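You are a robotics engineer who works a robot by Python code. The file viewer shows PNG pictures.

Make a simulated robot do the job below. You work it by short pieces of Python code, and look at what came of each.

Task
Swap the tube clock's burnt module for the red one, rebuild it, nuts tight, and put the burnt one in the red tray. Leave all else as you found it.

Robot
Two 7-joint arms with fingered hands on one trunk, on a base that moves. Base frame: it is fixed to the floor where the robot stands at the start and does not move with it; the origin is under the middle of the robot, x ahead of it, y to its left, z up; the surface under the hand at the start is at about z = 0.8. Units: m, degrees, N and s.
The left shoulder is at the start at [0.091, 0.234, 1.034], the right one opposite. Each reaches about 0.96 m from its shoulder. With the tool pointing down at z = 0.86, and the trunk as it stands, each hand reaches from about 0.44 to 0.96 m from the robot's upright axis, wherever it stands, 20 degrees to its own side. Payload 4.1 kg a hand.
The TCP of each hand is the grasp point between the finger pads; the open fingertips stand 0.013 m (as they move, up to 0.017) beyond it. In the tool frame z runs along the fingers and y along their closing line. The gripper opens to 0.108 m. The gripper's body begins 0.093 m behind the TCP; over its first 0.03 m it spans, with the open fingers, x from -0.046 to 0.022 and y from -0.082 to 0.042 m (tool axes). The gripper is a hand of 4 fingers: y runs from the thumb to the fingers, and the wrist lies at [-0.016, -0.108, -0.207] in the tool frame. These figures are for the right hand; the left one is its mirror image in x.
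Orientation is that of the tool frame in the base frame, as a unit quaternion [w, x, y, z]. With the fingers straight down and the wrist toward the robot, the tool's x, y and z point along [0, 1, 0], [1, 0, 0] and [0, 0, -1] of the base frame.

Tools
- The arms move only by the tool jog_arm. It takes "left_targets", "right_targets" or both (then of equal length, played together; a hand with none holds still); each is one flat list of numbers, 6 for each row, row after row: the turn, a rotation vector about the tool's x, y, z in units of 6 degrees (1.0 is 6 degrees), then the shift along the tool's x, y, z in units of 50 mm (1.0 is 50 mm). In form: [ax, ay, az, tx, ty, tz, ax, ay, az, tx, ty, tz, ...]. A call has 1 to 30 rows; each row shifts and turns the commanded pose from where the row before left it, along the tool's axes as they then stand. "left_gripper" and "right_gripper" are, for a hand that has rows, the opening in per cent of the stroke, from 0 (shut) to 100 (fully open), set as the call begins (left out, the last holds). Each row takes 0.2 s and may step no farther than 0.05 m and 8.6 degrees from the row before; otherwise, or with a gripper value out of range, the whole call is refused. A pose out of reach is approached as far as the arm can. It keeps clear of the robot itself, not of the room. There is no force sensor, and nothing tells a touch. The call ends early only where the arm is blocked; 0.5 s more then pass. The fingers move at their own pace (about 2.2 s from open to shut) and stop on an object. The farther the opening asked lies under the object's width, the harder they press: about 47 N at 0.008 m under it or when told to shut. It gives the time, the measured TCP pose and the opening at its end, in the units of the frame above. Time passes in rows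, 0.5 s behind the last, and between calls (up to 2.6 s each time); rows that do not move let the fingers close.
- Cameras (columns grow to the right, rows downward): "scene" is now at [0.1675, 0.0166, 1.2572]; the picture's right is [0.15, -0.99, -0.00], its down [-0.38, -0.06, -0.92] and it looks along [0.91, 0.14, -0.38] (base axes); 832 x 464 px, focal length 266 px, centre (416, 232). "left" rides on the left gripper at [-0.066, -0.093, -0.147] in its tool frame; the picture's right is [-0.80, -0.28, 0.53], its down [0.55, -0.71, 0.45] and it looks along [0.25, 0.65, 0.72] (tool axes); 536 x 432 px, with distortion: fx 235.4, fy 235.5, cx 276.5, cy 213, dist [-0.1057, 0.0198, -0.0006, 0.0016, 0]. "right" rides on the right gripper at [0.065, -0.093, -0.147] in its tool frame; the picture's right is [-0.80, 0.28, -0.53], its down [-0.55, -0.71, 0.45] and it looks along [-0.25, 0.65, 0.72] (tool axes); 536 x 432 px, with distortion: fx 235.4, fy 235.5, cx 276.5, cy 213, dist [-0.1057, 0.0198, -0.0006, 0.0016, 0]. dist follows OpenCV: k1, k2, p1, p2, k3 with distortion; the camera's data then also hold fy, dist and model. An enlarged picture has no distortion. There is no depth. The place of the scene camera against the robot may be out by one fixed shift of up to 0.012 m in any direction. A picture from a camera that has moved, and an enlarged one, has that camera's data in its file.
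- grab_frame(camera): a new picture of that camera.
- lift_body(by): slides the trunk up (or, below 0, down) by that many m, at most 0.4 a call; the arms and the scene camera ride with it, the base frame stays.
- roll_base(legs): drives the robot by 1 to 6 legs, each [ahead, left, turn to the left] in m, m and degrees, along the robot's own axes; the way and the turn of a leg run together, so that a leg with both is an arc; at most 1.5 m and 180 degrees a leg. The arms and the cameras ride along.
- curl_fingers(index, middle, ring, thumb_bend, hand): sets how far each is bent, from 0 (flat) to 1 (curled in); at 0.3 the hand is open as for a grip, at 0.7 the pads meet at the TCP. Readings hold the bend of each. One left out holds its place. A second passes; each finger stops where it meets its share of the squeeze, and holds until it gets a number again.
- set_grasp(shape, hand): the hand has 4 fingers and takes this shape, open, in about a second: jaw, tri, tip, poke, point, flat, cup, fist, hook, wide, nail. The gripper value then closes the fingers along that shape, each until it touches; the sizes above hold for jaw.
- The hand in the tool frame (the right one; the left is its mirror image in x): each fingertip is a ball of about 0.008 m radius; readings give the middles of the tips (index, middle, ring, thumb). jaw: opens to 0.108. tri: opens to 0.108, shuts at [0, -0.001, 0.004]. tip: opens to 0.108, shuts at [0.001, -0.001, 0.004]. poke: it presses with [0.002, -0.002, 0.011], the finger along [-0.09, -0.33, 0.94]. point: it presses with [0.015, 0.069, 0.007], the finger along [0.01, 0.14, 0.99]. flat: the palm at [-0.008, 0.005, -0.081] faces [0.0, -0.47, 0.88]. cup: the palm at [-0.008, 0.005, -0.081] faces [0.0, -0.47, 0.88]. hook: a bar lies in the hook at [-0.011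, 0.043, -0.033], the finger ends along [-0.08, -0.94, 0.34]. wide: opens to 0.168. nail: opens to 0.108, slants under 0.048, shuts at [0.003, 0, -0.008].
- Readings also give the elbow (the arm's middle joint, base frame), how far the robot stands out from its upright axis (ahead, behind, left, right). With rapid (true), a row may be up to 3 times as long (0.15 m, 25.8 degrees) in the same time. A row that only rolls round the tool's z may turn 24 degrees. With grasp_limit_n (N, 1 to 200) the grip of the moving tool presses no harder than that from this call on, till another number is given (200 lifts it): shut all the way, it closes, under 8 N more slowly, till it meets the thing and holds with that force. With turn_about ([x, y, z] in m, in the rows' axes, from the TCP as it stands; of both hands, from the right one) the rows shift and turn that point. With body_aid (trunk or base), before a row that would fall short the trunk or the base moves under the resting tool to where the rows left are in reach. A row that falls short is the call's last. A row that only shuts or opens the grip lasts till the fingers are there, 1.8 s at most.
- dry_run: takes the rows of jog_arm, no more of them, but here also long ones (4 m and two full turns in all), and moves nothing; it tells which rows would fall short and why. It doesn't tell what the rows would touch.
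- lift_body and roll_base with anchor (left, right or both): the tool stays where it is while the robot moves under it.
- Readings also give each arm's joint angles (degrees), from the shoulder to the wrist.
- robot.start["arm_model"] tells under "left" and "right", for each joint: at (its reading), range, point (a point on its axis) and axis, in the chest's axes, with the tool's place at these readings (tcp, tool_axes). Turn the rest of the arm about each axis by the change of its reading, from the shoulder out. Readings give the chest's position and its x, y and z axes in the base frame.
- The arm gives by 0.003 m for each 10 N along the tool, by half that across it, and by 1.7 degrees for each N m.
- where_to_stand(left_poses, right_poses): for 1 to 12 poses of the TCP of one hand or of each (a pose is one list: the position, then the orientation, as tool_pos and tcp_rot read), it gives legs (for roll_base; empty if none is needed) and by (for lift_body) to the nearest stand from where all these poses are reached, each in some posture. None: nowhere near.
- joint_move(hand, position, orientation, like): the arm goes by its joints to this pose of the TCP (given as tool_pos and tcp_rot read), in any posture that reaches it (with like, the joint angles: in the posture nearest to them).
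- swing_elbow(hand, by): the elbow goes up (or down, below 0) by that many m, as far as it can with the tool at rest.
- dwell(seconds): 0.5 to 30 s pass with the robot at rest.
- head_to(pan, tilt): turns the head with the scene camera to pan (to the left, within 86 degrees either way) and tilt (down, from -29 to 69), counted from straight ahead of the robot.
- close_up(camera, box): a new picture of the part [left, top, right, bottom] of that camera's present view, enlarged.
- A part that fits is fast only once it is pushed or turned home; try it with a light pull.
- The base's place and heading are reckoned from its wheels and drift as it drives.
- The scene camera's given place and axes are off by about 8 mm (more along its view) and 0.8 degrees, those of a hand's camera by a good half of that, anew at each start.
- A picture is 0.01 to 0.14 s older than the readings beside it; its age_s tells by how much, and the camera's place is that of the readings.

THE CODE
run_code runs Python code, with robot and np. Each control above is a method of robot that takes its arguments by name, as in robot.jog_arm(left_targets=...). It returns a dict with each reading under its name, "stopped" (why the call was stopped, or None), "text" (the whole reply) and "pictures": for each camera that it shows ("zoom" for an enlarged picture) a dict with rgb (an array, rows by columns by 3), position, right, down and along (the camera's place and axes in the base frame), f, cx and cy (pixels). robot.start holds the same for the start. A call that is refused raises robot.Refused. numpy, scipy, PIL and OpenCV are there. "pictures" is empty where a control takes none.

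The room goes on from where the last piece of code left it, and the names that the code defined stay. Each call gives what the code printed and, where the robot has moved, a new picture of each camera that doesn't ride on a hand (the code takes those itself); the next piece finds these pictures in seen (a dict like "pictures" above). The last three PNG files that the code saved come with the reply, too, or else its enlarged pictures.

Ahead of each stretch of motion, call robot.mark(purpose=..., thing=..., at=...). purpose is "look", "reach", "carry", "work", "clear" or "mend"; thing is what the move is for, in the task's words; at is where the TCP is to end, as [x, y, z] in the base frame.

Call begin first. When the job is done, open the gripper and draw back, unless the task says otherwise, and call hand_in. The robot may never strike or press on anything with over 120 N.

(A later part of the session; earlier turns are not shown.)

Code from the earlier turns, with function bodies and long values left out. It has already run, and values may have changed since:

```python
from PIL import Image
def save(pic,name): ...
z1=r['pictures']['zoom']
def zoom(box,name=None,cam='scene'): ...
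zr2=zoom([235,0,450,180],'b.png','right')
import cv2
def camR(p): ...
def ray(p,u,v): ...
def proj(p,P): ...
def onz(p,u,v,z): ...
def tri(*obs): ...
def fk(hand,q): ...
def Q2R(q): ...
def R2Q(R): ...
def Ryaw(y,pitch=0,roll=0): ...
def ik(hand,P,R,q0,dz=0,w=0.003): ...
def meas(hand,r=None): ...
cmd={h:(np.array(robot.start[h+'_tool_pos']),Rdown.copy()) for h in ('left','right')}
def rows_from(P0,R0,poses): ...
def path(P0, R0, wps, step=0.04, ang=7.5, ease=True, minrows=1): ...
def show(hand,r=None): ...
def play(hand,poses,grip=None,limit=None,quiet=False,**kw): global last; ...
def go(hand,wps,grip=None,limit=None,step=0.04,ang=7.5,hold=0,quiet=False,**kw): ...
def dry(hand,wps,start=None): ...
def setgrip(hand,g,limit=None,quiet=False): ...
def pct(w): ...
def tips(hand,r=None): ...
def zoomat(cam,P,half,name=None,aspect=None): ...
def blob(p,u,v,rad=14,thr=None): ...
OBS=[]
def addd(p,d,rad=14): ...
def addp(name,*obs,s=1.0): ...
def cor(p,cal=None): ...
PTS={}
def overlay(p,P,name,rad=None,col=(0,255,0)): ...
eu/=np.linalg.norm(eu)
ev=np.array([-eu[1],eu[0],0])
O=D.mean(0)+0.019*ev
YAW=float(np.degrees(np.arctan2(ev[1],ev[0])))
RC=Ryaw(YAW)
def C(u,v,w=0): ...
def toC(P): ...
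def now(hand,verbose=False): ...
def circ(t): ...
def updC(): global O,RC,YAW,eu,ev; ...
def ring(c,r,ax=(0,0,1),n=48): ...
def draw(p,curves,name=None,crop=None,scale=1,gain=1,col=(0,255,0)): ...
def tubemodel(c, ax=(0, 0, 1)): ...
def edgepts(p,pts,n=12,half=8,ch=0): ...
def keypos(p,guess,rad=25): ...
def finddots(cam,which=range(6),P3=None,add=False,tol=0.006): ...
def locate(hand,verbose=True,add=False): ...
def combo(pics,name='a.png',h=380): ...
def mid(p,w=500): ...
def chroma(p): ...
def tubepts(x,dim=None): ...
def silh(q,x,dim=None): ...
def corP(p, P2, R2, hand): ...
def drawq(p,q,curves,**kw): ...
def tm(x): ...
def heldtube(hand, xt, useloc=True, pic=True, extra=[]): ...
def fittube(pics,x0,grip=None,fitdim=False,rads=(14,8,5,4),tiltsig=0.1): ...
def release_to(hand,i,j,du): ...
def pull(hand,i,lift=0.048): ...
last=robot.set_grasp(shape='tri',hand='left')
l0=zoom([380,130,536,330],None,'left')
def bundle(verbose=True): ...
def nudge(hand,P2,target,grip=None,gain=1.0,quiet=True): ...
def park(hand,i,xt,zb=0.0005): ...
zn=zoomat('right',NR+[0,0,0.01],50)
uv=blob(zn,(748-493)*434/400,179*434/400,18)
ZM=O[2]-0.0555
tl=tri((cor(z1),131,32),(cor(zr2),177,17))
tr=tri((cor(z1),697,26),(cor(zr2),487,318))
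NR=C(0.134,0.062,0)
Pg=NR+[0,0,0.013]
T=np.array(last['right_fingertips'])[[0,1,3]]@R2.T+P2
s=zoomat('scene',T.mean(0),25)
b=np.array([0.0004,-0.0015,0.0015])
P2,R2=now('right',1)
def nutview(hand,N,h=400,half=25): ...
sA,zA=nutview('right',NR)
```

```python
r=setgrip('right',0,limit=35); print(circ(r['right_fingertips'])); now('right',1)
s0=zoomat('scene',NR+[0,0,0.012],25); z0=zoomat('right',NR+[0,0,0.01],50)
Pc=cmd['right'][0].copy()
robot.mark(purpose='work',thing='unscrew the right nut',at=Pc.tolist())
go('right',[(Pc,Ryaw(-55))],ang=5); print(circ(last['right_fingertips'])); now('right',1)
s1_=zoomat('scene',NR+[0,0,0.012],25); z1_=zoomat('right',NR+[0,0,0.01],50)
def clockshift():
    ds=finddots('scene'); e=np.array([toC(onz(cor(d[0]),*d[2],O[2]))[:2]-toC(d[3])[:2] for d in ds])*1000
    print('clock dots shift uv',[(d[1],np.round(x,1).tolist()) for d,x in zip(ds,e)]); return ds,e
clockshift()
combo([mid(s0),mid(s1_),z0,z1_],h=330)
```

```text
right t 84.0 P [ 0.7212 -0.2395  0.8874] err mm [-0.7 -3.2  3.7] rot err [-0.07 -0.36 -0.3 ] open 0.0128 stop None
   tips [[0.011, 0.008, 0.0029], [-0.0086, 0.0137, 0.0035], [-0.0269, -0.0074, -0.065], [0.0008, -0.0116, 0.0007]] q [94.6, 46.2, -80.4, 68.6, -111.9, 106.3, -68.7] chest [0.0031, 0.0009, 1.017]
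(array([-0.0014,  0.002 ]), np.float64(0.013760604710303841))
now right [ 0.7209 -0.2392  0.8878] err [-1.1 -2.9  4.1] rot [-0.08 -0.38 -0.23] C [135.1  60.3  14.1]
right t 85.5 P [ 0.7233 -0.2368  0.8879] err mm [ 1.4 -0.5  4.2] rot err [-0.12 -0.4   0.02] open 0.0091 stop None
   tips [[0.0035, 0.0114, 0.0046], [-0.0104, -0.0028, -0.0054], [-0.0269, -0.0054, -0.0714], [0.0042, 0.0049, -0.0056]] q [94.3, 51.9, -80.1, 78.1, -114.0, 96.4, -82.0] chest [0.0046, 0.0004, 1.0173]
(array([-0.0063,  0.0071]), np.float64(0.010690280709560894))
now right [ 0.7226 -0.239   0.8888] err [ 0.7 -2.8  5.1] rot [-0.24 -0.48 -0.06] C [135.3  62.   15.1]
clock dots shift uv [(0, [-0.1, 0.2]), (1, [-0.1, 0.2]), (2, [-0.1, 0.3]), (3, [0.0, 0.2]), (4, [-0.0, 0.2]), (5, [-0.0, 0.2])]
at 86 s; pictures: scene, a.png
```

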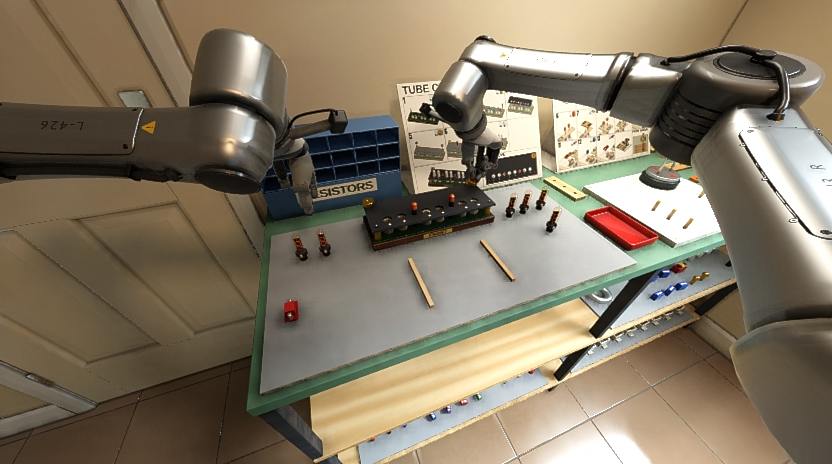

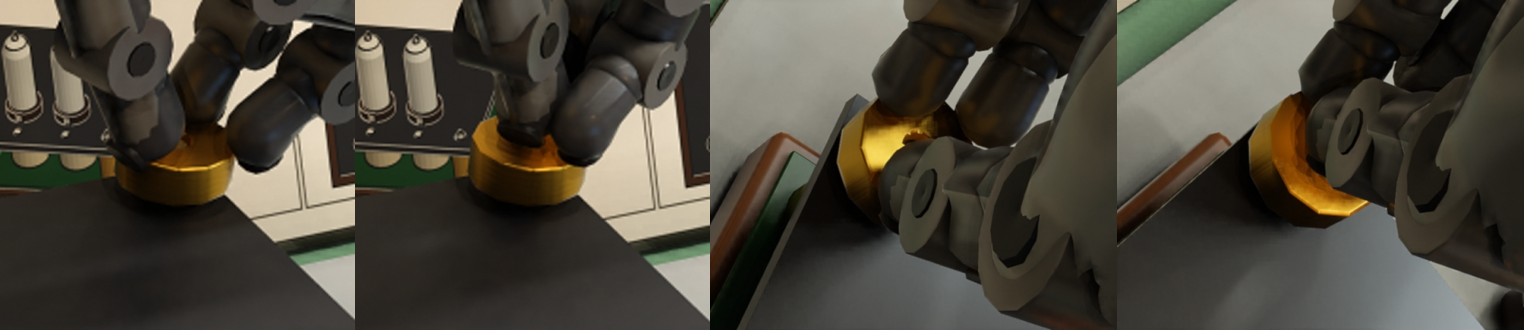

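```python
robot.mark(purpose='mend',thing='right nut, grip it lower',at=(NR+[0,0,0.0065]).tolist())
setgrip('right',pct(0.040),quiet=True)
b=np.array([0.0008,-0.0011,-0.0005])
go('right',[(NR+[0,0,0.0095]-b,Ryaw(-70)),(NR+[0,0,0.0062]-b,Ryaw(-75),0.003)])
now('right',1)
sB,zB=nutview('right',NR,h=360)
```

```text
right t 88.6 P [ 0.7206 -0.237   0.8815] err mm [-0.9 -0.3  1.1] rot err [-0.01  0.11  0.06] open 0.0409 stop None
   tips [[0.0086, 0.0272, 0.0041], [-0.0089, 0.0282, 0.004], [-0.0274, -0.0075, -0.0595], [-0.0017, -0.0288, 0.0031]] q [96.0, 46.1, -84.4, 68.6, -109.0, 104.0, -67.8] chest [0.0042, -0.0001, 1.0201]
now right [ 0.7212 -0.238   0.8819] err [-0.3 -1.3  1.5] rot [ 0.12  0.01 -0.05] C [134.   60.8   8.2]
at 89 s; pictures: scene, a.png
```

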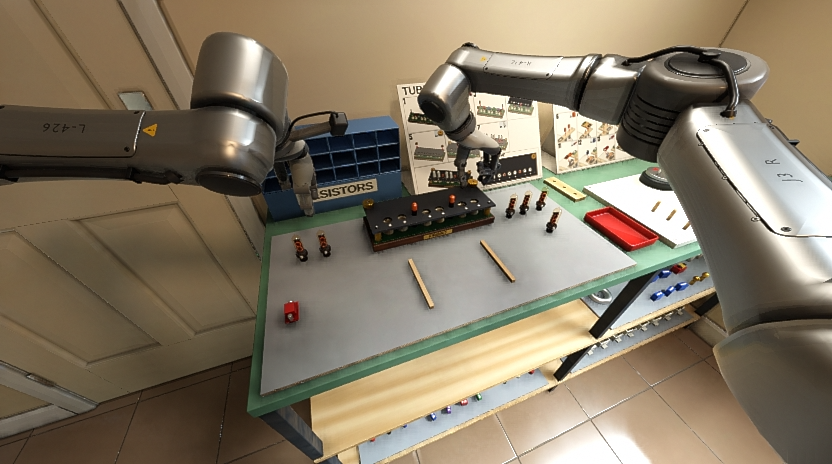

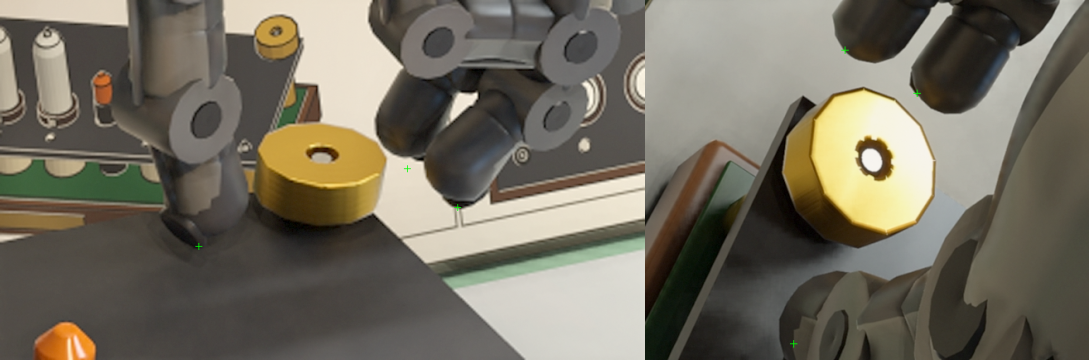

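```python
r=setgrip('right',0,limit=15); print(circ(r['right_fingertips']),r['right_bend']); now('right',1)
sC,zC=nutview('right',NR,h=360)
```

```text
right t 90.3 P [ 0.7209 -0.2381  0.8797] err mm [-0.6 -1.4 -0.7] rot err [-0.03  0.23  0.29] open 0.0198 stop None
   tips [[0.0091, 0.0161, 0.0038], [-0.0105, 0.0148, 0.0032], [-0.0267, -0.0083, -0.0658], [0.0004, -0.0178, 0.0015]] q [96.0, 46.2, -84.4, 68.8, -109.1, 104.0, -67.9] chest [0.0044, -0.0003, 1.02]
(array([0.0003, 0.0003]), np.float64(0.01809087901719299)) [0.64, 0.65, 0.98, 0.62]
now right [ 0.7207 -0.2376  0.8806] err [-0.8 -0.9  0.3] rot [0.1  0.05 0.15] C [133.5  60.4   7. ]
at 90 s; pictures: scene, a.png
```

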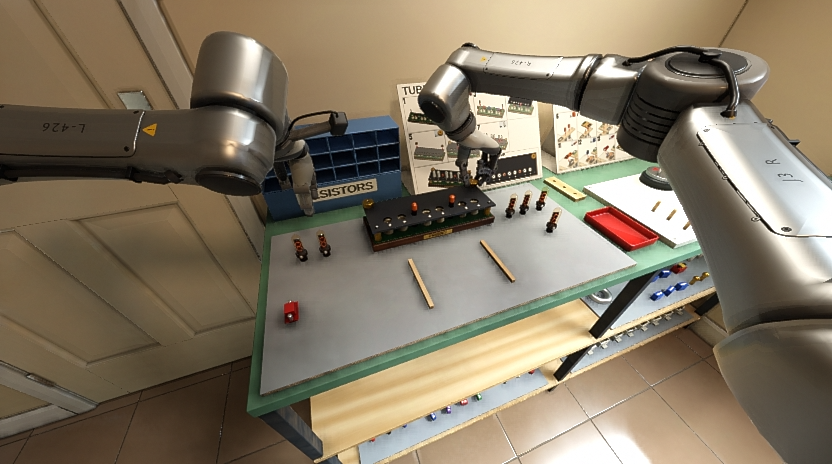

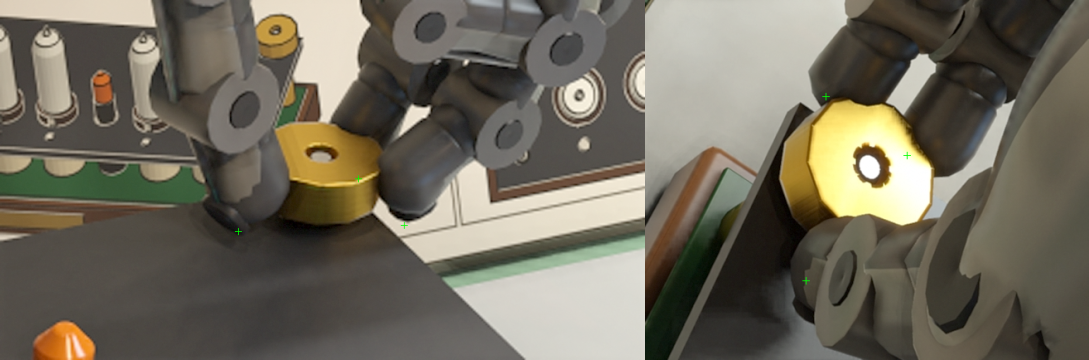

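```python
def nutangle(p,q,N,wtop=0.0135):
    # phase (mod 30) of the 12-gon from its outline in the picture
    im=cv2.GaussianBlur(p['rgb'].astype(np.float32),(0,0),0.7); th=np.radians(np.arange(0,360,1.5)); rr=np.arange(0.0105,0.0155,0.00008)
    X=N+[0,0,wtop]+rr[None,:,None]*np.c_[np.cos(th),np.sin(th),0*th][:,None,:]
    uv=proj(q,X.reshape(-1,3)).reshape(len(th),len(rr),2).astype(np.float32)-0.5
    return cv2.remap(im,uv[...,0],uv[...,1],cv2.INTER_LINEAR)
def topview(p,q,N,w,half=0.02,n=300):
    g=np.linspace(-half,half,n); X=N+[0,0,w]+g[None,:,None]*eu-g[:,None,None]*ev
    uv=proj(q,X.reshape(-1,3)).reshape(n,n,2).astype(np.float32)-0.5
    return cv2.remap(p['rgb'],uv[...,0],uv[...,1],cv2.INTER_CUBIC)
Pc=cmd['right'][0].copy()
robot.mark(purpose='work',thing='unscrew the right nut',at=Pc.tolist())
go('right',[(Pc,Ryaw(-55))],ang=5); print(circ(last['right_fingertips'])); now('right',1)
sD=zoomat('scene',NR+[0,0,0.012],25); zD=zoomat('right',NR+[0,0,0.01],50)
clockshift()
combo([topview(z,cor(z),NR,0.0135) for z in (zA,zB,zC,zD)]+[mid(sD)],h=300)
```

```text
right t 91.8 P [ 0.7208 -0.2383  0.8801] err mm [-0.7 -1.6 -0.3] rot err [-0.22 -0.07  0.17] open 0.018 stop None
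   tips [[0.0082, 0.016, 0.0044], [-0.01, 0.0138, 0.0044], [-0.0269, -0.0037, -0.0706], [0.0004, -0.017, 0.0021]] q [95.7, 51.8, -84.0, 78.2, -111.8, 94.2, -80.8] chest [0.0045, -0.0004, 1.02]
(array([0.0009, 0.0003]), np.float64(0.01731849891096366))
now right [ 0.7214 -0.2382  0.8821] err [-0.2 -1.6  1.7] rot [-0.2  -0.12 -0.07] C [134.3  61.    8.4]
clock dots shift uv [(0, [-0.2, 0.0]), (1, [-0.1, 0.0]), (2, [-0.1, 0.1]), (3, [-0.1, 0.1]), (4, [-0.1, 0.0]), (5, [-0.2, 0.0])]
at 92 s; pictures: scene, a.png
```

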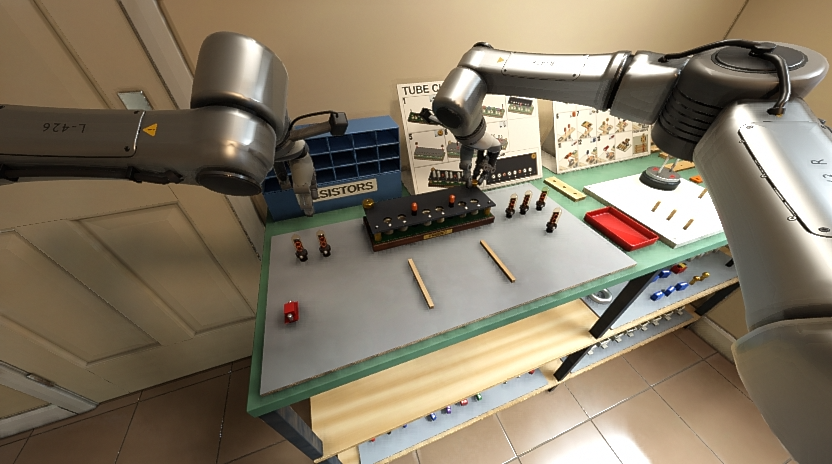

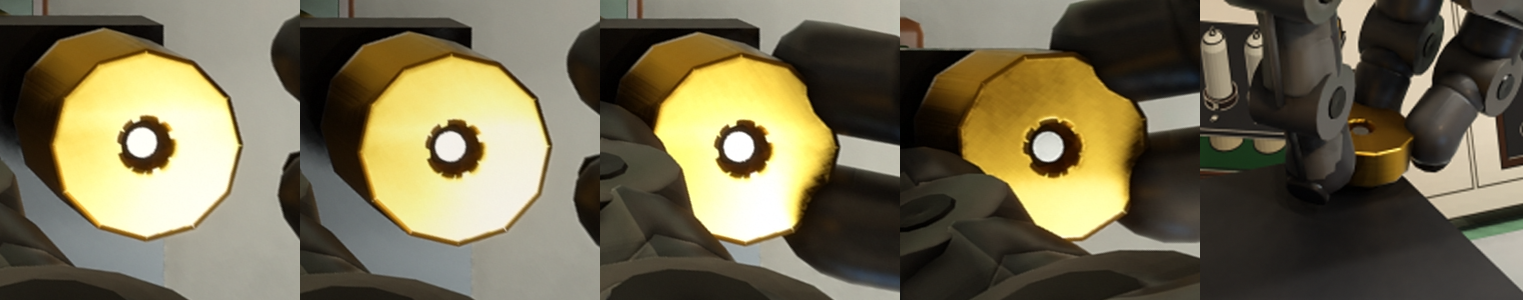

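```python
def yawpath(hand,P,y0,y1,dz=0,rate=12):
    n=int(np.ceil(abs(y1-y0)/rate))+1; w=np.ones(n); w[0]=w[-1]=0.5; s=np.cumsum(w)/w.sum()
    return [(np.array(P)+[0,0,dz*k],Ryaw(y0+(y1-y0)*k)) for k in s]
play('right',yawpath('right',Pc,-55,15,dz=0.0003,rate=8)); print(circ(last['right_fingertips'])); locate('right')
sE=zoomat('scene',NR+[0,0,0.012],25); zE=zoomat('right',NR+[0,0,0.01],50)
clockshift()
combo([topview(zE,cor(zE),NR,0.0135),zE,mid(sE)],h=330)
```

```text
right t 94.3 P [ 0.7216 -0.239   0.8815] err mm [ 0.1 -2.3  0.8] rot err [-0.03 -0.41  0.27] open 0.0174 stop None
   tips [[0.0102, 0.0151, 0.0053], [-0.0093, 0.0148, 0.0039], [-0.0269, -0.0037, -0.0706], [0.0004, -0.017, 0.0021]] q [84.5, 66.8, -75.5, 84.3, -95.3, 55.1, -155.6] chest [0.005, -0.0008, 1.0202]
(array([0.0007, 0.0005]), np.float64(0.017464772234873218))
locate right [3, 4, 5] corr [-1.   0.  -0.1] [0.01 0.   0.03] res 0.3 C [135.9  61.9   8.1] vs cmd [ 1.1 -2.9  1.1]
clock dots shift uv [(0, [-0.2, 0.1]), (1, [-0.1, 0.1]), (2, [-0.2, 0.3]), (3, [-0.1, 0.2]), (4, [-0.2, 0.2]), (5, [-0.1, 0.2])]
at 94 s; pictures: scene, a.png
```

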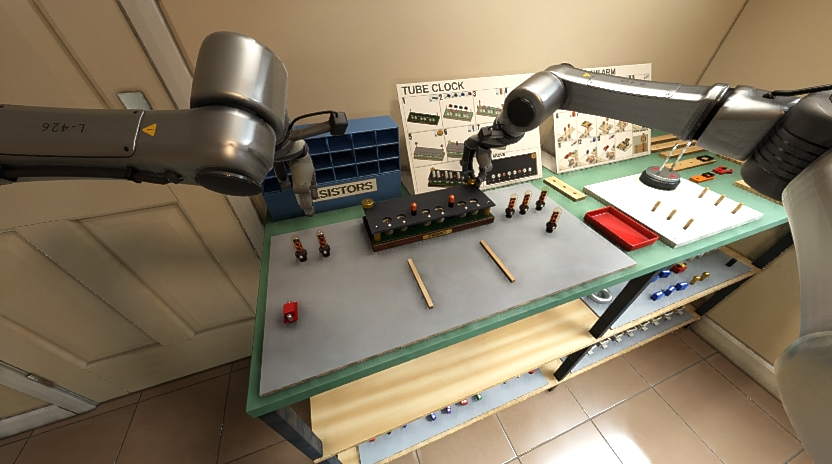

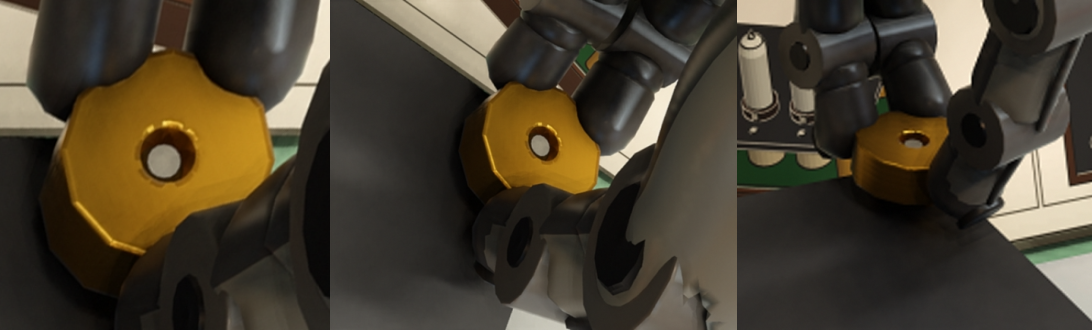

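```python
def swingback(hand,Pg,y0,y1,up=0.003,w=0.036):
    P0=cmd[hand][0]; R0_=Ryaw(y0); Pu=Pg+[0,0,up]
    poses=[(P0,R0_),(P0,R0_),(Pu,R0_)]+yawpath(hand,Pu,y0,y1,0,rate=14)+[(Pg,Ryaw(y1))]
    return play(hand,poses,grip=pct(w),quiet=True)
def stroke(hand,y0,y1,F=15,dz=0,rate=10):
    r=setgrip(hand,0,limit=F,quiet=True); c=circ(r[hand+'_fingertips']); print('grip',np.round(c[0]*1000,1),round(c[1]*1000,1))
    if not 0.0158<c[1]<0.0205: raise RuntimeError('bad grip')
    r=play(hand,yawpath(hand,cmd[hand][0],y0,y1,0,rate),quiet=True); c=circ(r[hand+'_fingertips']); print('after',np.round(c[0]*1000,1),round(c[1]*1000,1))
    return r
Pg=Pc+[0,0,0.0003]
swingback('right',Pg,15,-105); show('right'); now('right',1)
sF=zoomat('scene',NR+[0,0,0.012],25); zF=zoomat('right',NR+[0,0,0.01],50)
cs=[ring(NR+[0,0,0.0137],0.0133)]
combo([draw(sB,cs,crop=(216,80,616,380)),draw(sF,cs,crop=(166,80,666,380)),zF],h=330)
```

```text
right t 98.6 P [ 0.7215 -0.2378  0.8809] err mm [-0.  -1.1  0.2] rot err [-0.11  0.01 -0.29] open 0.0373 stop None
   tips [[0.0096, 0.0255, 0.0042], [-0.009, 0.0262, 0.0045], [-0.0279, -0.0082, -0.0593], [-0.002, -0.0258, 0.0024]] q [103.5, 36.9, -105.2, 49.5, -86.1, 107.0, -50.0] chest [0.0046, -0.0006, 1.0184]
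now right [ 0.7222 -0.2393  0.8811] err [ 0.6 -2.7  0.4] rot [-0.17 -0.03 -0.33] C [135.5  61.5   7.4]
at 99 s; pictures: scene, a.png
```

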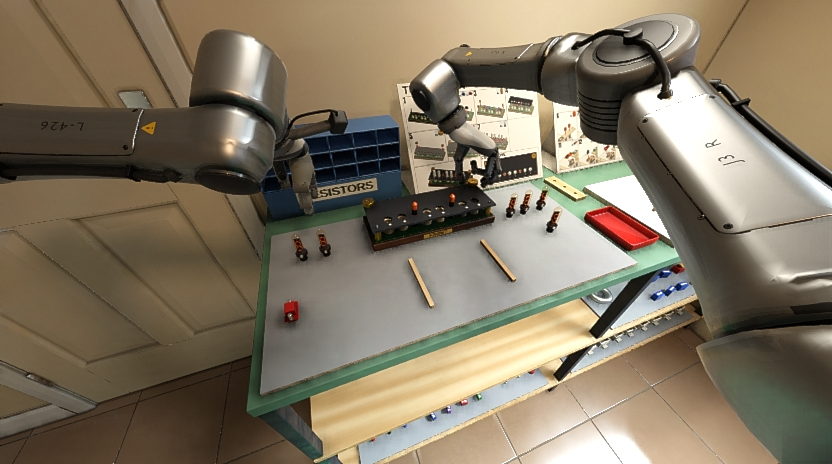

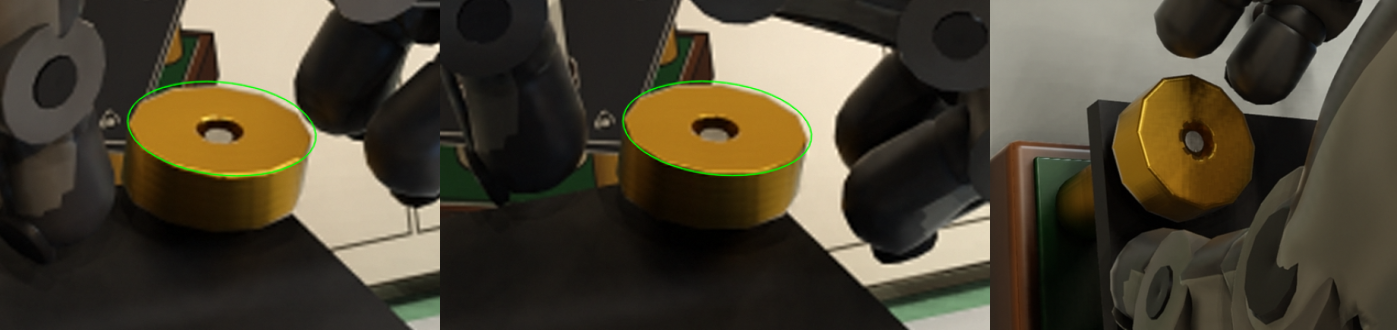

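```python
stroke('right',-105,15); show('right'); locate('right')
sG=zoomat('scene',NR+[0,0,0.012],25); zG=zoomat('right',NR+[0,0,0.01],50)
combo([topview(zE,cor(zE),NR,0.0135),topview(zG,cor(zG),NR,0.0135),draw(sE,cs,crop=(266,80,566,380)),draw(sG,cs,crop=(266,80,566,380))],h=300)
```

```text
grip [1.2 0.2] 18.3
after [1.  0.3] 18.2
right t 103.0 P [ 0.7229 -0.2389  0.879 ] err mm [ 1.4 -2.2 -1.7] rot err [-0.09  0.07 -0.05] open 0.018 stop None
   tips [[0.0086, 0.0168, 0.0037], [-0.0099, 0.0148, 0.0042], [-0.0265, -0.004, -0.0712], [-0.0005, -0.0178, 0.003]] q [95.9, 67.2, -93.8, 83.9, -86.9, 46.8, -155.4] chest [0.0047, -0.0011, 1.018]
locate right [3, 4, 5] corr [-0.1 -0.6 -0. ] [ 0.    0.   -0.01] res 0.1 C [134.7  61.8   7.5] vs cmd [ 0.8 -1.8  0.5]
at 103 s; pictures: scene, a.png
```

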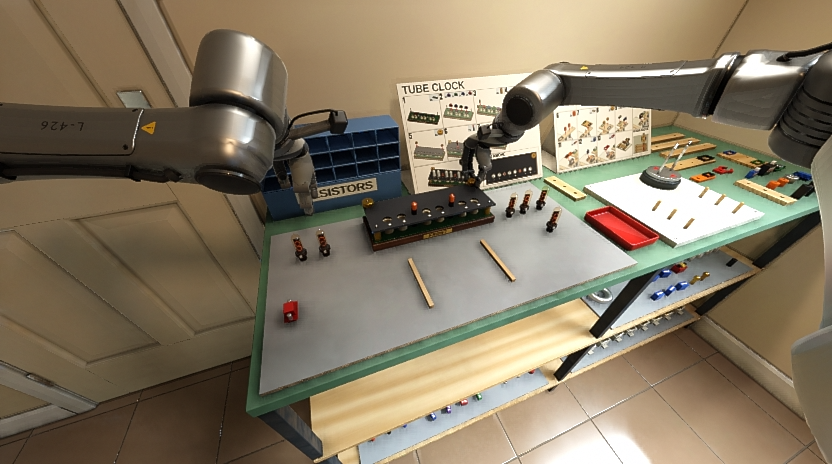

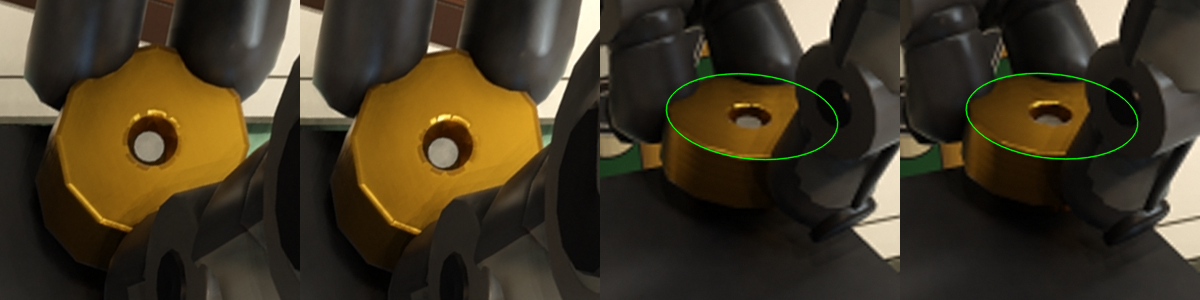

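```python
def nutz(N,ref=None):
    s=zoomat('scene',N+[0,0,0.012],25); return s
P0=cmd['right'][0].copy()
go('right',[(P0+[0,0,0.003],Ryaw(15))],step=0.0015); locate('right')
sH=zoomat('scene',NR+[0,0,0.012],25); clockshift()
combo([draw(sG,cs,crop=(266,80,566,380)),draw(sH,cs,crop=(266,80,566,380))],h=300)
```

```text
right t 104.1 P [ 0.7209 -0.2381  0.8806] err mm [-0.6 -1.4 -3.1] rot err [-0.02  0.16 -0.05] open 0.0177 stop None
   tips [[0.0099, 0.0168, 0.0048], [-0.0082, 0.0147, 0.0045], [-0.0265, -0.004, -0.0712], [-0.0005, -0.0178, 0.003]] q [95.9, 67.3, -93.7, 84.0, -86.8, 47.0, -155.5] chest [0.0049, -0.0012, 1.018]
locate right [3, 4, 5] corr [-0.1 -0.3 -0.6] [-0.01 -0.01  0.01] res 0.1 C [134.8  61.7   8.2] vs cmd [ 0.7 -2.  -1.8]
clock dots shift uv [(0, [-0.0, 0.1]), (1, [-0.0, 0.1]), (2, [-0.0, 0.2]), (3, [0.0, 0.1]), (4, [-0.0, -0.0]), (5, [-0.0, -0.0])]
at 104 s; pictures: scene, a.png
```

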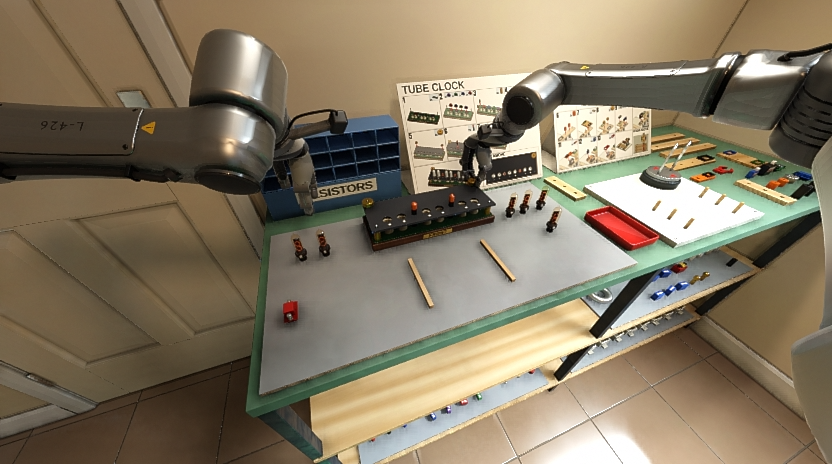

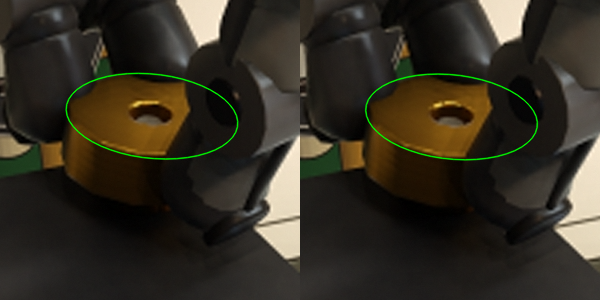

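```python
def nutpatch(s,N,w,half=0.008,n=120):
    # picture patch round the nut's bore, in a plane facing the camera
    q=cor(s); c=N+[0,0,w]; d=c-q['position']; d/=np.linalg.norm(d); rt=np.cross(d,[0,0,1.]); rt/=np.linalg.norm(rt)
    g=np.linspace(-half,half,n); X=c+g[None,:,None]*rt-g[:,None,None]*np.array([0,0,1.])
    uv=proj(q,X.reshape(-1,3)).reshape(n,n,2).astype(np.float32)-0.5
    return cv2.remap(s['rgb'],uv[...,0],uv[...,1],cv2.INTER_CUBIC)
def nutrise(s,sref,N):
    a=nutpatch(sref,N,0.0137,0.008,121).astype(np.float32)[...,0]; b_=nutpatch(s,N,0.0137,0.012,181).astype(np.float32)[...,0]
    t=a[38:80,25:96]; m=cv2.matchTemplate(b_,t,cv2.TM_CCOEFF_NORMED); _,mx,_,(x,y)=cv2.minMaxLoc(m)
    return round((68-y)*0.1333,2),round((x-55)*0.1333,2),round(mx,2)
print([nutrise(s,sB,NR) for s in (sB,sE,sF,sG,sH)])
def ustroke(hand,y0,y1,F=15,rate=10,lift=0.003):
    r=setgrip(hand,0,limit=F,quiet=True); c=circ(r[hand+'_fingertips']); print('grip',np.round(c[0]*1000,1),round(c[1]*1000,1),end=' ')
    if not 0.0158<c[1]<0.0205: raise RuntimeError('bad grip')
    P=cmd[hand][0]
    r=play(hand,yawpath(hand,P,y0,y1,0,rate)+[(P+[0,0,lift],Ryaw(y1))],quiet=True); c=circ(r[hand+'_fingertips']); print('after',np.round(c[0]*1000,1),round(c[1]*1000,1))
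tot=205; shots=[]
for k in range(3):
    Pg=Pg+[0,0,0.0002]
    swingback('right',Pg,15,-105)
    ustroke('right',-105,15); tot+=120
    s=zoomat('scene',NR+[0,0,0.012],25); shots.append(s); rise=nutrise(s,sB,NR); print(tot,rise); now('right',1)
    if rise[0]>tot/360+1.0 or rise[2]<0.5: break
clockshift()
combo([draw(s,cs,crop=(266,80,566,380)) for s in shots],h=300)
```

```text
[(0.0, 0.0, 1.0), (0.27, -0.13, 0.84), (0.27, 0.0, 0.95), (0.53, 0.0, 0.83), (0.4, 0.13, 0.83)]
grip [-1.6 -0.5] 18.4 after [1.5 0.8] 17.7
325 (0.67, 0.4, 0.74)
now right [ 0.7228 -0.2395  0.8839] err [ 1.2 -2.8 -0. ] rot [-0.19 -0.23  0.37] C [135.8  62.1  10.2]
grip [ 3.  -0.5] 20.0 after [1.7 1.7] 17.6
445 (0.93, 0.27, 0.7)
now right [ 0.7202 -0.2393  0.8832] err [-1.4 -2.7 -0.8] rot [-0.07 -0.15  0.37] C [135.1  59.5   9.6]
grip [ 0.9 -0.5] 17.9 after [ 2.5 -0.1] 18.8
565 (1.2, 0.27, 0.7)
now right [ 0.7231 -0.239   0.8833] err [ 1.5 -2.4 -0.9] rot [-0.22 -0.37  0.31] C [135.4  62.4   9.7]
clock dots shift uv [(0, [-0.2, 0.1]), (1, [-0.2, 0.0]), (2, [-0.2, 0.1]), (3, [-0.2, -0.1]), (4, [-0.2, -0.2]), (5, [-0.2, -0.2])]
at 132 s; pictures: scene, a.png
```

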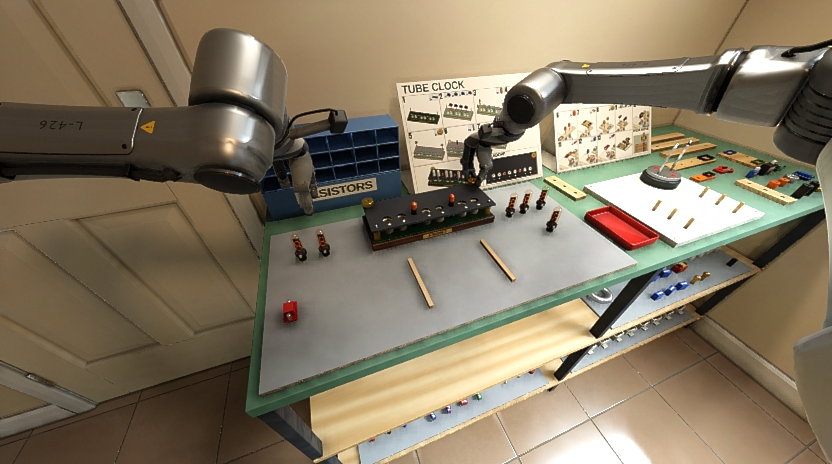

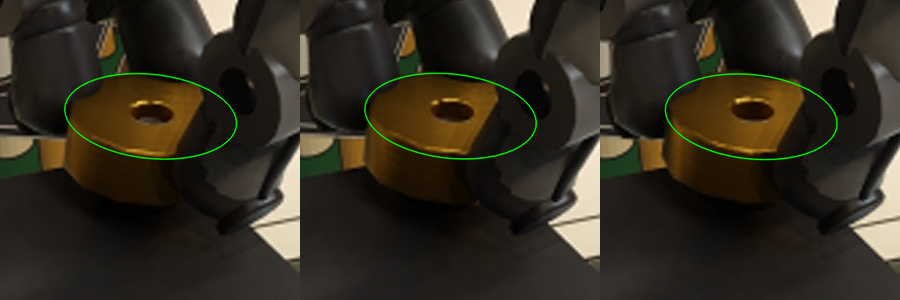

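```python
def swingback(hand,Pg,y0,y1,up=0.003,w=0.036,rate=17):
    P0=cmd[hand][0]; R0_=Ryaw(y0); Pu=Pg+[0,0,up]
    poses=[(P0,R0_),(P0,R0_)]+([(Pu,R0_)] if np.linalg.norm(Pu-P0)>0.0008 else [])
    if len(poses)==2: Pu=P0
    poses+=yawpath(hand,Pu,y0,y1,0,rate=rate)+[(Pg,Ryaw(y1))]
    return play(hand,poses,grip=pct(w),quiet=True)
shots=[]; yend=15
for k in range(3):
    Pg=Pg+[0,0,0.0002]
    swingback('right',Pg,yend,-120); q=last['right_joint angles']; yend=18
    ustroke('right',-120,18,rate=12); tot+=138
    s=zoomat('scene',NR+[0,0,0.012],25); shots.append(s); rise=nutrise(s,sB,NR); print(tot,rise,q); now('right',1)
    if rise[0]>tot/360*0.8+0.8 or rise[2]<0.5: break
clockshift()
combo([draw(s,cs,crop=(266,80,566,380)) for s in shots],h=300)
```

```text
grip [ 0.4 -1.5] 18.7 after [1.2 0.2] 17.5
703 (1.47, 0.27, 0.69) [102.3, 33.3, -106.7, 39.3, -80.8, 112.7, -42.8]
now right [ 0.7233 -0.2388  0.8849] err [ 1.7 -2.1  0.4] rot [ 0.08 -0.12  0.43] C [135.2  62.7  11.2]
grip [ 2.1 -0.6] 18.1 after [2.7 1.3] 17.9
841 (1.73, 0.4, 0.72) [102.5, 33.0, -107.9, 39.0, -79.7, 112.2, -43.1]
now right [ 0.7217 -0.2389  0.883 ] err [ 0.1 -2.2 -1.7] rot [-0.18 -0.2   0.39] C [134.9  61.1   9.3]
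grip [ 1.  -0.1] 17.3 after [ 2.3 -0.6] 18.5
979 (2.0, 0.53, 0.72) [103.1, 33.2, -109.6, 39.7, -78.1, 111.5, -43.1]
now right [ 0.723  -0.2385  0.8844] err [ 1.4 -1.9 -0.5] rot [ 0.14 -0.2   0.44] C [134.9  62.5  10.7]
clock dots shift uv [(0, [-0.2, -0.1]), (1, [-0.3, -0.2]), (2, [-0.3, -0.2]), (3, [-0.2, -0.3]), (4, [-0.2, -0.5]), (5, [-0.3, -0.7])]
at 158 s; pictures: scene, a.png
```

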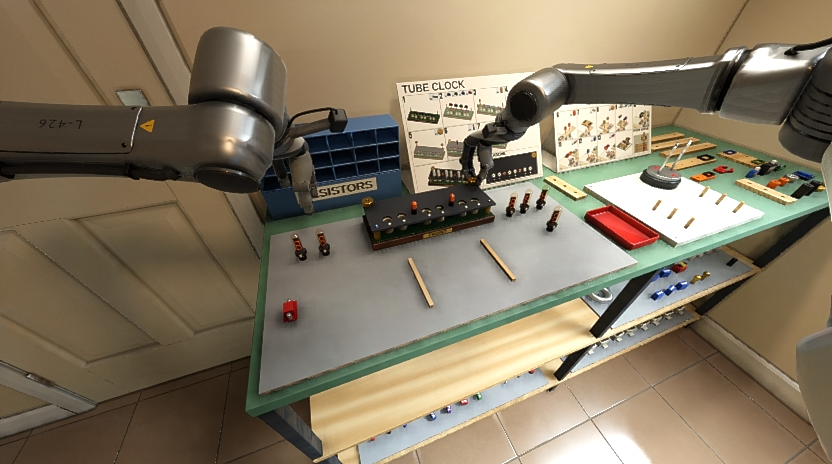

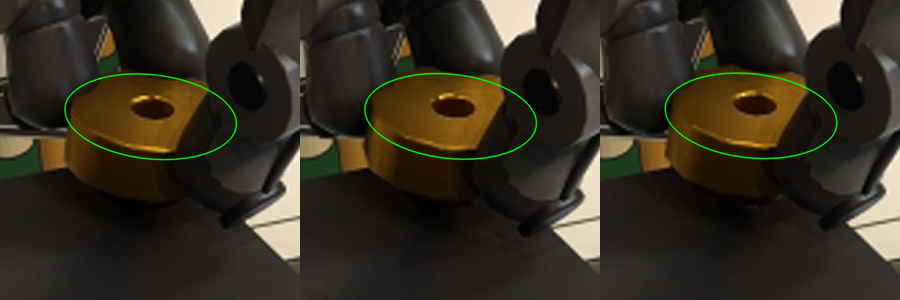

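```python
shots=[]; Pg=Pg+[-0.0003,0.0007,0]; prev=2.0
for k in range(4):
    Pg=Pg+[0,0,0.0003]
    swingback('right',Pg,18,-120)
    ustroke('right',-120,18,rate=12); tot+=138
    s=zoomat('scene',NR+[0,0,0.012],25); shots.append(s); rise=nutrise(s,sB,NR); print(tot,rise); now('right',1)
    if rise[0]>prev+0.8 or rise[2]<0.5: break
    prev=rise[0]
clockshift()
combo([draw(s,cs,crop=(266,80,566,380),gain=1.5) for s in shots],h=300)
```

```text
grip [ 1.2 -0. ] 18.3 after [ 1.8 -0. ] 17.7
1117 (2.27, 1.07, 0.72)
now right [ 0.7218 -0.2386  0.8852] err [ 0.6 -2.6  0. ] rot [-0.08 -0.17  0.32] C [134.7  61.3  11.5]
grip [1.8 1.1] 18.4 after [2.3 1. ] 17.6
1255 (2.53, 0.8, 0.72)
now right [ 0.7206 -0.2386  0.8846] err [-0.6 -2.6 -0.9] rot [-0.3  -0.33  0.28] C [134.4  60.2  10.9]
grip [1.5 0.6] 17.6 after [1.6 0.7] 17.7
1393 (3.07, 0.53, 0.7)
now right [ 0.7217 -0.2386  0.8846] err [ 0.5 -2.6 -1.2] rot [-0.08 -0.14  0.59] C [134.7  61.2  10.9]
grip [ 1.  -1.4] 18.7 after [-0.2 -0.4] 17.2
1531 (4.8, 0.13, 0.7)
now right [ 0.7216 -0.2388  0.8871] err [ 0.3 -2.9  1.1] rot [-0.16 -0.5   0.46] C [134.9  61.   13.5]
clock dots shift uv [(0, [-0.5, -0.2]), (1, [-0.5, -0.3]), (2, [-0.5, -0.6]), (3, [-0.5, -0.7]), (4, [-0.5, -1.1]), (5, [-0.5, -1.1])]
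at 193 s; pictures: scene, a.png
```

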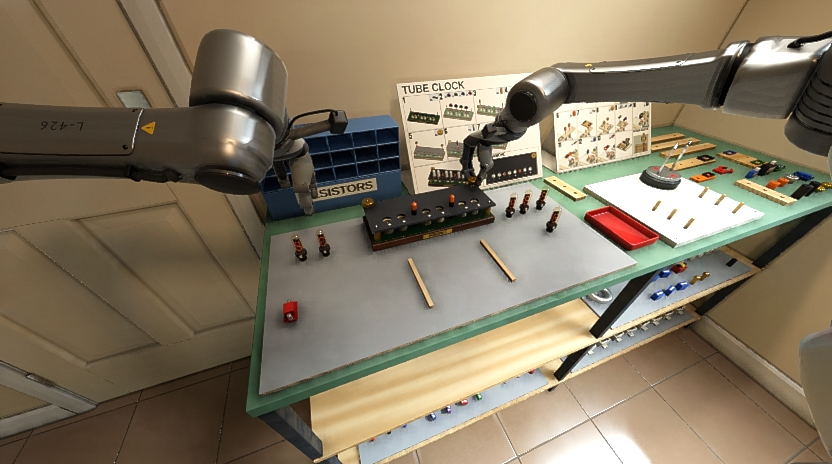

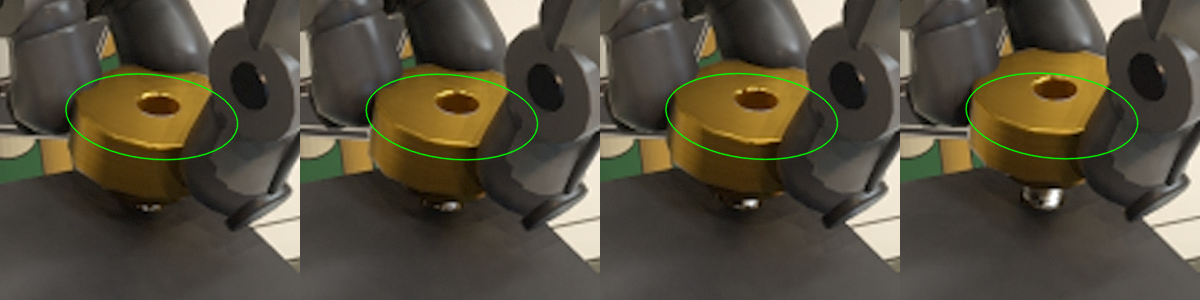

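```python
P0=cmd['right'][0].copy(); NUT={'right':dict(off=cmd['right'],Pg=Pg.copy())}
T=C(0.195,-0.105); T[2]=ZM+0.0085
robot.mark(purpose='carry',thing='right nut, to the mat',at=T.tolist())
go('right',[(P0+[0,0,0.014],Ryaw(18),0.005),(P0+[0,0,0.035],Ryaw(18),0.015)],quiet=True)
print(circ(last['right_fingertips'])); P2,R2=now('right',1)
s=zoomat('scene',NR+[0,0,0.025],25); z=zoomat('right',NR+[0,0,0.025],50)
combo([draw(s,[],gain=1.5,crop=(166,0,666,464)),z],h=360)
```

```text
(array([ 0.0003, -0.0016]), np.float64(0.018087335412597653))
now right [ 0.7209 -0.2368  0.921 ] err [-0.3 -0.8 -0.1] rot [-0.02 -0.09  0.27] C [132.7  60.8  47.3]
at 196 s; pictures: scene, a.png
```

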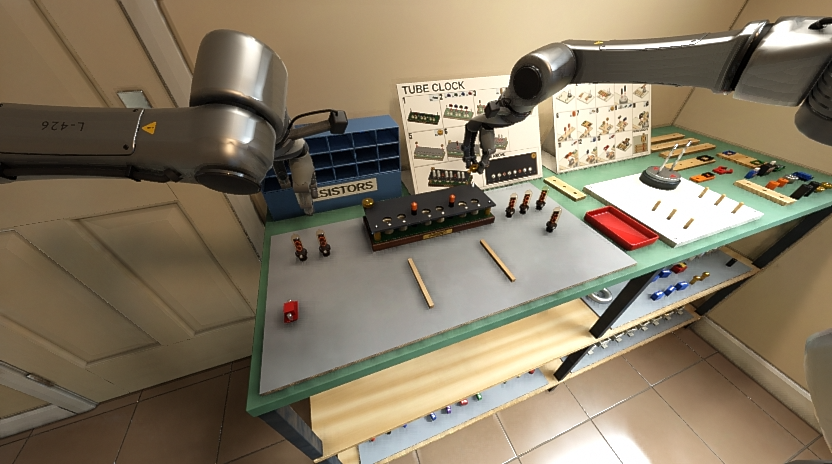

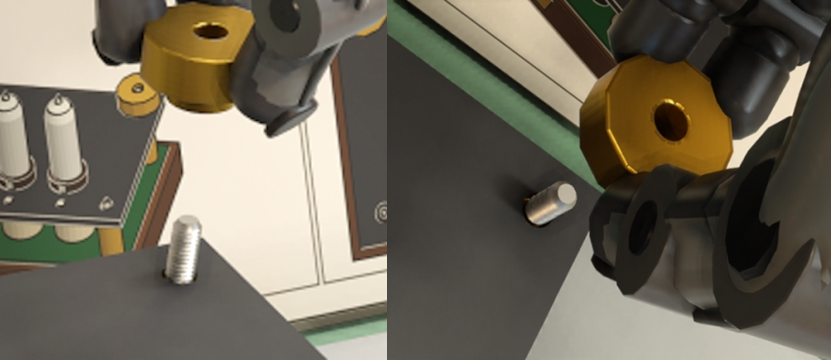

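```python
T=C(0.185,-0.125); T[2]=ZM+0.0078
robot.mark(purpose='carry',thing='right nut, to the mat',at=T.tolist())
Rp=Ryaw(5)
go('right',[(np.r_[T[:2]+0.02*ev[:2],0.915],Rp),(T+[0,0,0.05],Rp),(T+[0,0,0.008],Rp,0.022),(T,Rp,0.004)])
now('right',1); print(circ(last['right_fingertips']))
N=T*[1,1,0]+[0,0,ZM]
s=zoomat('scene',N+[0,0,0.012],25); z=zoomat('right',N+[0,0,0.01],50)
combo([draw(s,[ring(N+[0,0,0.0137],0.0133)],gain=1.3,crop=(166,0,666,464)),z],h=330)
```

```text
right t 198.5 P [ 0.5512 -0.3303  0.8254] err mm [ 0.2 -2.  -0.6] rot err [0.15 0.17 0.11] open 0.0149 stop None
   tips [[0.0092, 0.0137, 0.0034], [-0.0101, 0.0132, 0.0039], [-0.0287, -0.0056, -0.0704], [-0.0004, -0.0197, 0.0031]] q [101.3, 91.1, -107.6, 117.5, -107.1, 43.6, -128.1] chest [0.0033, -0.0007, 1.0198]
now right [ 0.5518 -0.3289  0.8274] err [ 0.8 -0.6  1.4] rot [0.14 0.18 0.05] C [ 185.8 -124.3  -46.3]
(array([-0.0001, -0.0017]), np.float64(0.017984331045637545))
at 198 s; pictures: scene, a.png
```

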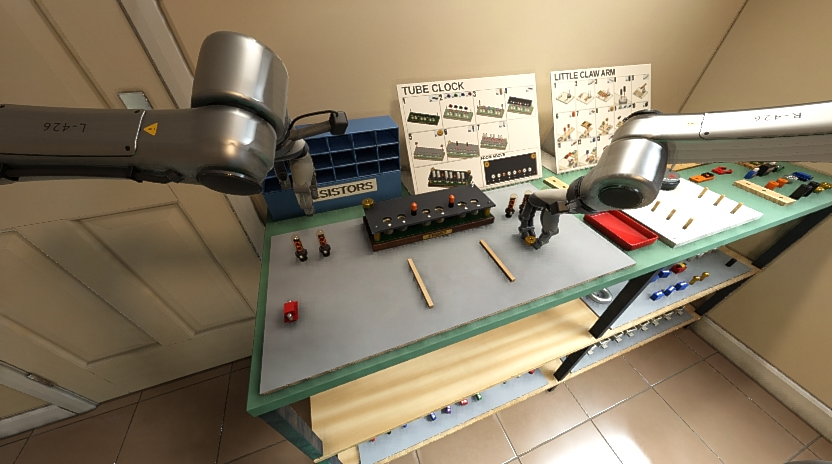

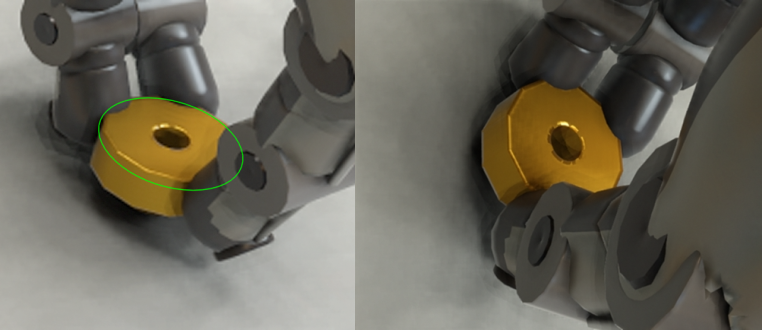

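```python
NUT['right']['park']=cmd['right']; Pk,Rk=cmd['right']
robot.mark(purpose='clear',thing='right nut',at=(Pk+[0,0,0.12]).tolist())
setgrip('right',pct(0.038),quiet=True)
go('right',[(Pk+[0,0,0.03],Rk,0.015),(Pk+[0,0,0.12],Rk)],quiet=True)
sc=zoom([300,105,420,225]); sc['cam']='scene'
lc=zoom([250,0,536,230],None,'left'); lc['cam']='left'
sN=zoomat('scene',Pk*[1,1,0]+[0,0,ZM+0.01],25)
combo([sc,lc,mid(sN,300)],h=434)
NL=C(-0.1336,0.0615,0); Pg=NL+[0,0,0.008]
for y in (-85,-100,-115,60,75,90):
    poses=path(*cmd['left'],[(Pg+[0,0,0.04],RC),(Pg,RC),(Pg,Ryaw(y))],0.1,10,False); print(y,robot.dry_run(left_targets=rows_from(*cmd['left'],poses))['text'].split('\n')[0][:200])
```

```text
-85 every row is in reach
-100 every row is in reach
-115 every row is in reach
60 every row is in reach
75 every row is in reach
90 every row is in reach
at 202 s; pictures: scene, a.png
```

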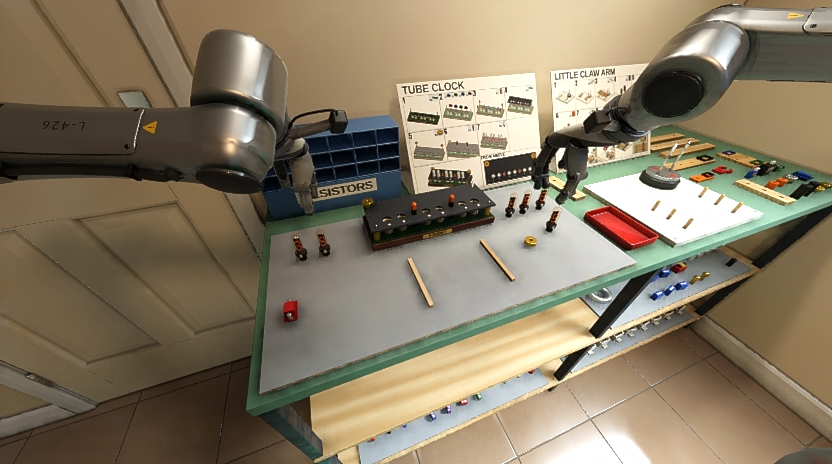

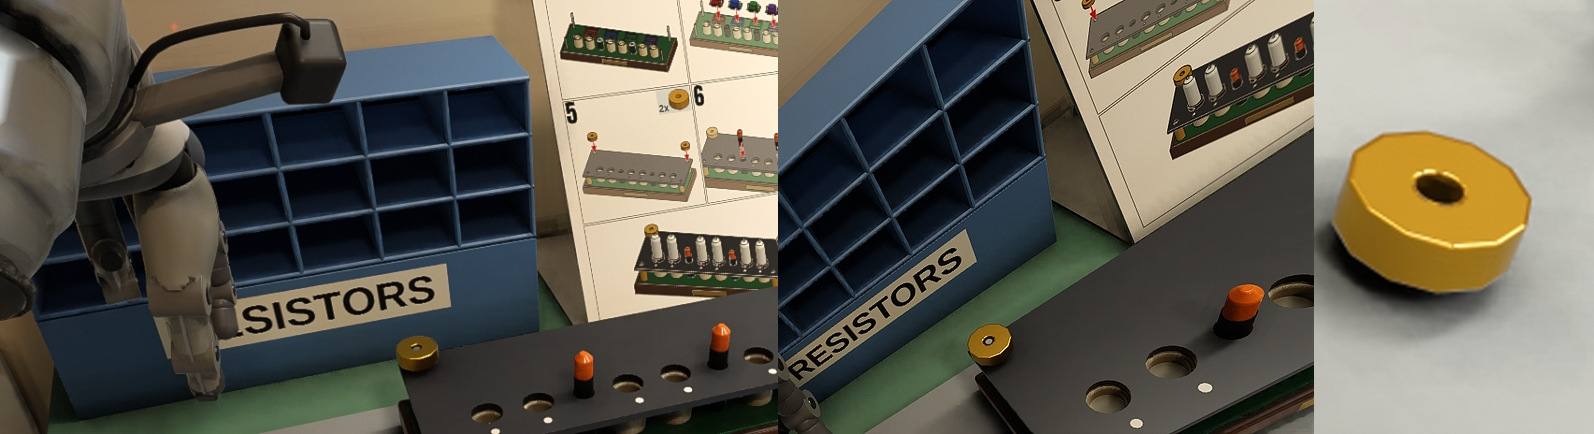

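```python
print('cabinet top front',toC(tri((cor(sc),530*464/434,77*464/434),(cor(zr2),97,92))[0]), toC(tri((cor(sc),536*464/434,233*464/434),(cor(lc),1045-778,155))[0]))
def updclock():
    ds=finddots('scene')
    if len(ds)<3: print('too few'); return
    A=np.array([d[3][:2] for d in ds]); B=np.array([onz(cor(d[0]),*d[2],O[2])[:2] for d in ds]); a,b=A-A.mean(0),B-B.mean(0)
    th=np.arctan2((a[:,0]*b[:,1]-a[:,1]*b[:,0]).sum(),(a*b).sum()); Rr=np.array([[np.cos(th),-np.sin(th)],[np.sin(th),np.cos(th)]])
    for n in PTS: PTS[n]=np.r_[Rr@(PTS[n][:2]-A.mean(0))+B.mean(0),PTS[n][2]]
    updC(); print('clock moved',np.round((B.mean(0)-A.mean(0))*1000,2),round(np.degrees(th),2),len(ds),'O',O,YAW)
updclock()
NL=C(-0.1338,0.0618,0); b=np.array([-0.0003,0.0005,0.0038])
robot.mark(purpose='reach',thing='left nut',at=(NL+[0,0,0.008]).tolist())
Pl=cmd['left'][0]
go('left',[(np.r_[(Pl*0.4+NL*0.6)[:2],Pl[2]-0.005],Ryaw(-55)),(NL+[0,0,0.04]-b,Ryaw(-100)),(NL+[0,0,0.02]-b,Ryaw(-100),0.012)],grip=pct(0.040),ang=8.3)
P2,R2=now('left',1)
z=zoomat('left',NL+[0,0,0.01],50); s=zoomat('scene',NL+[0,0,0.012],25); sL0=s
csl=[ring(NL+[0,0,0.0137],0.0133)]
combo([draw(s,csl,gain=1.3,crop=(116,0,716,464)),draw(z,csl)],h=360)
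```

```text
cabinet top front [-0.0297  0.1355  0.1552] [-0.0239  0.1649  0.0209]
clock moved [-1.08  0.4 ] -0.39 6 O [ 0.6316 -0.1202  0.8737] 12.194696894027377
left t 205.4 P [0.6624 0.0238 0.8919] err mm [-1.6  0.7  2. ] rot err [-0.24 -0.09 -0.21] open 0.0405 stop None
   tips [[-0.0088, 0.0277, 0.0041], [0.0102, 0.028, 0.0041], [0.028, -0.0072, -0.0604], [0.0022, -0.0283, 0.0033]] q [82.5, 41.1, -57.4, 85.3, 112.7, -74.8, -40.4] chest [0.0034, -0.001, 1.0211]
now left [0.6621 0.0232 0.893 ] err [-2.   0.1  3.2] rot [-0.27  0.07 -0.15] C [-133.8   60.1   19.4]
at 205 s; pictures: scene, a.png
```

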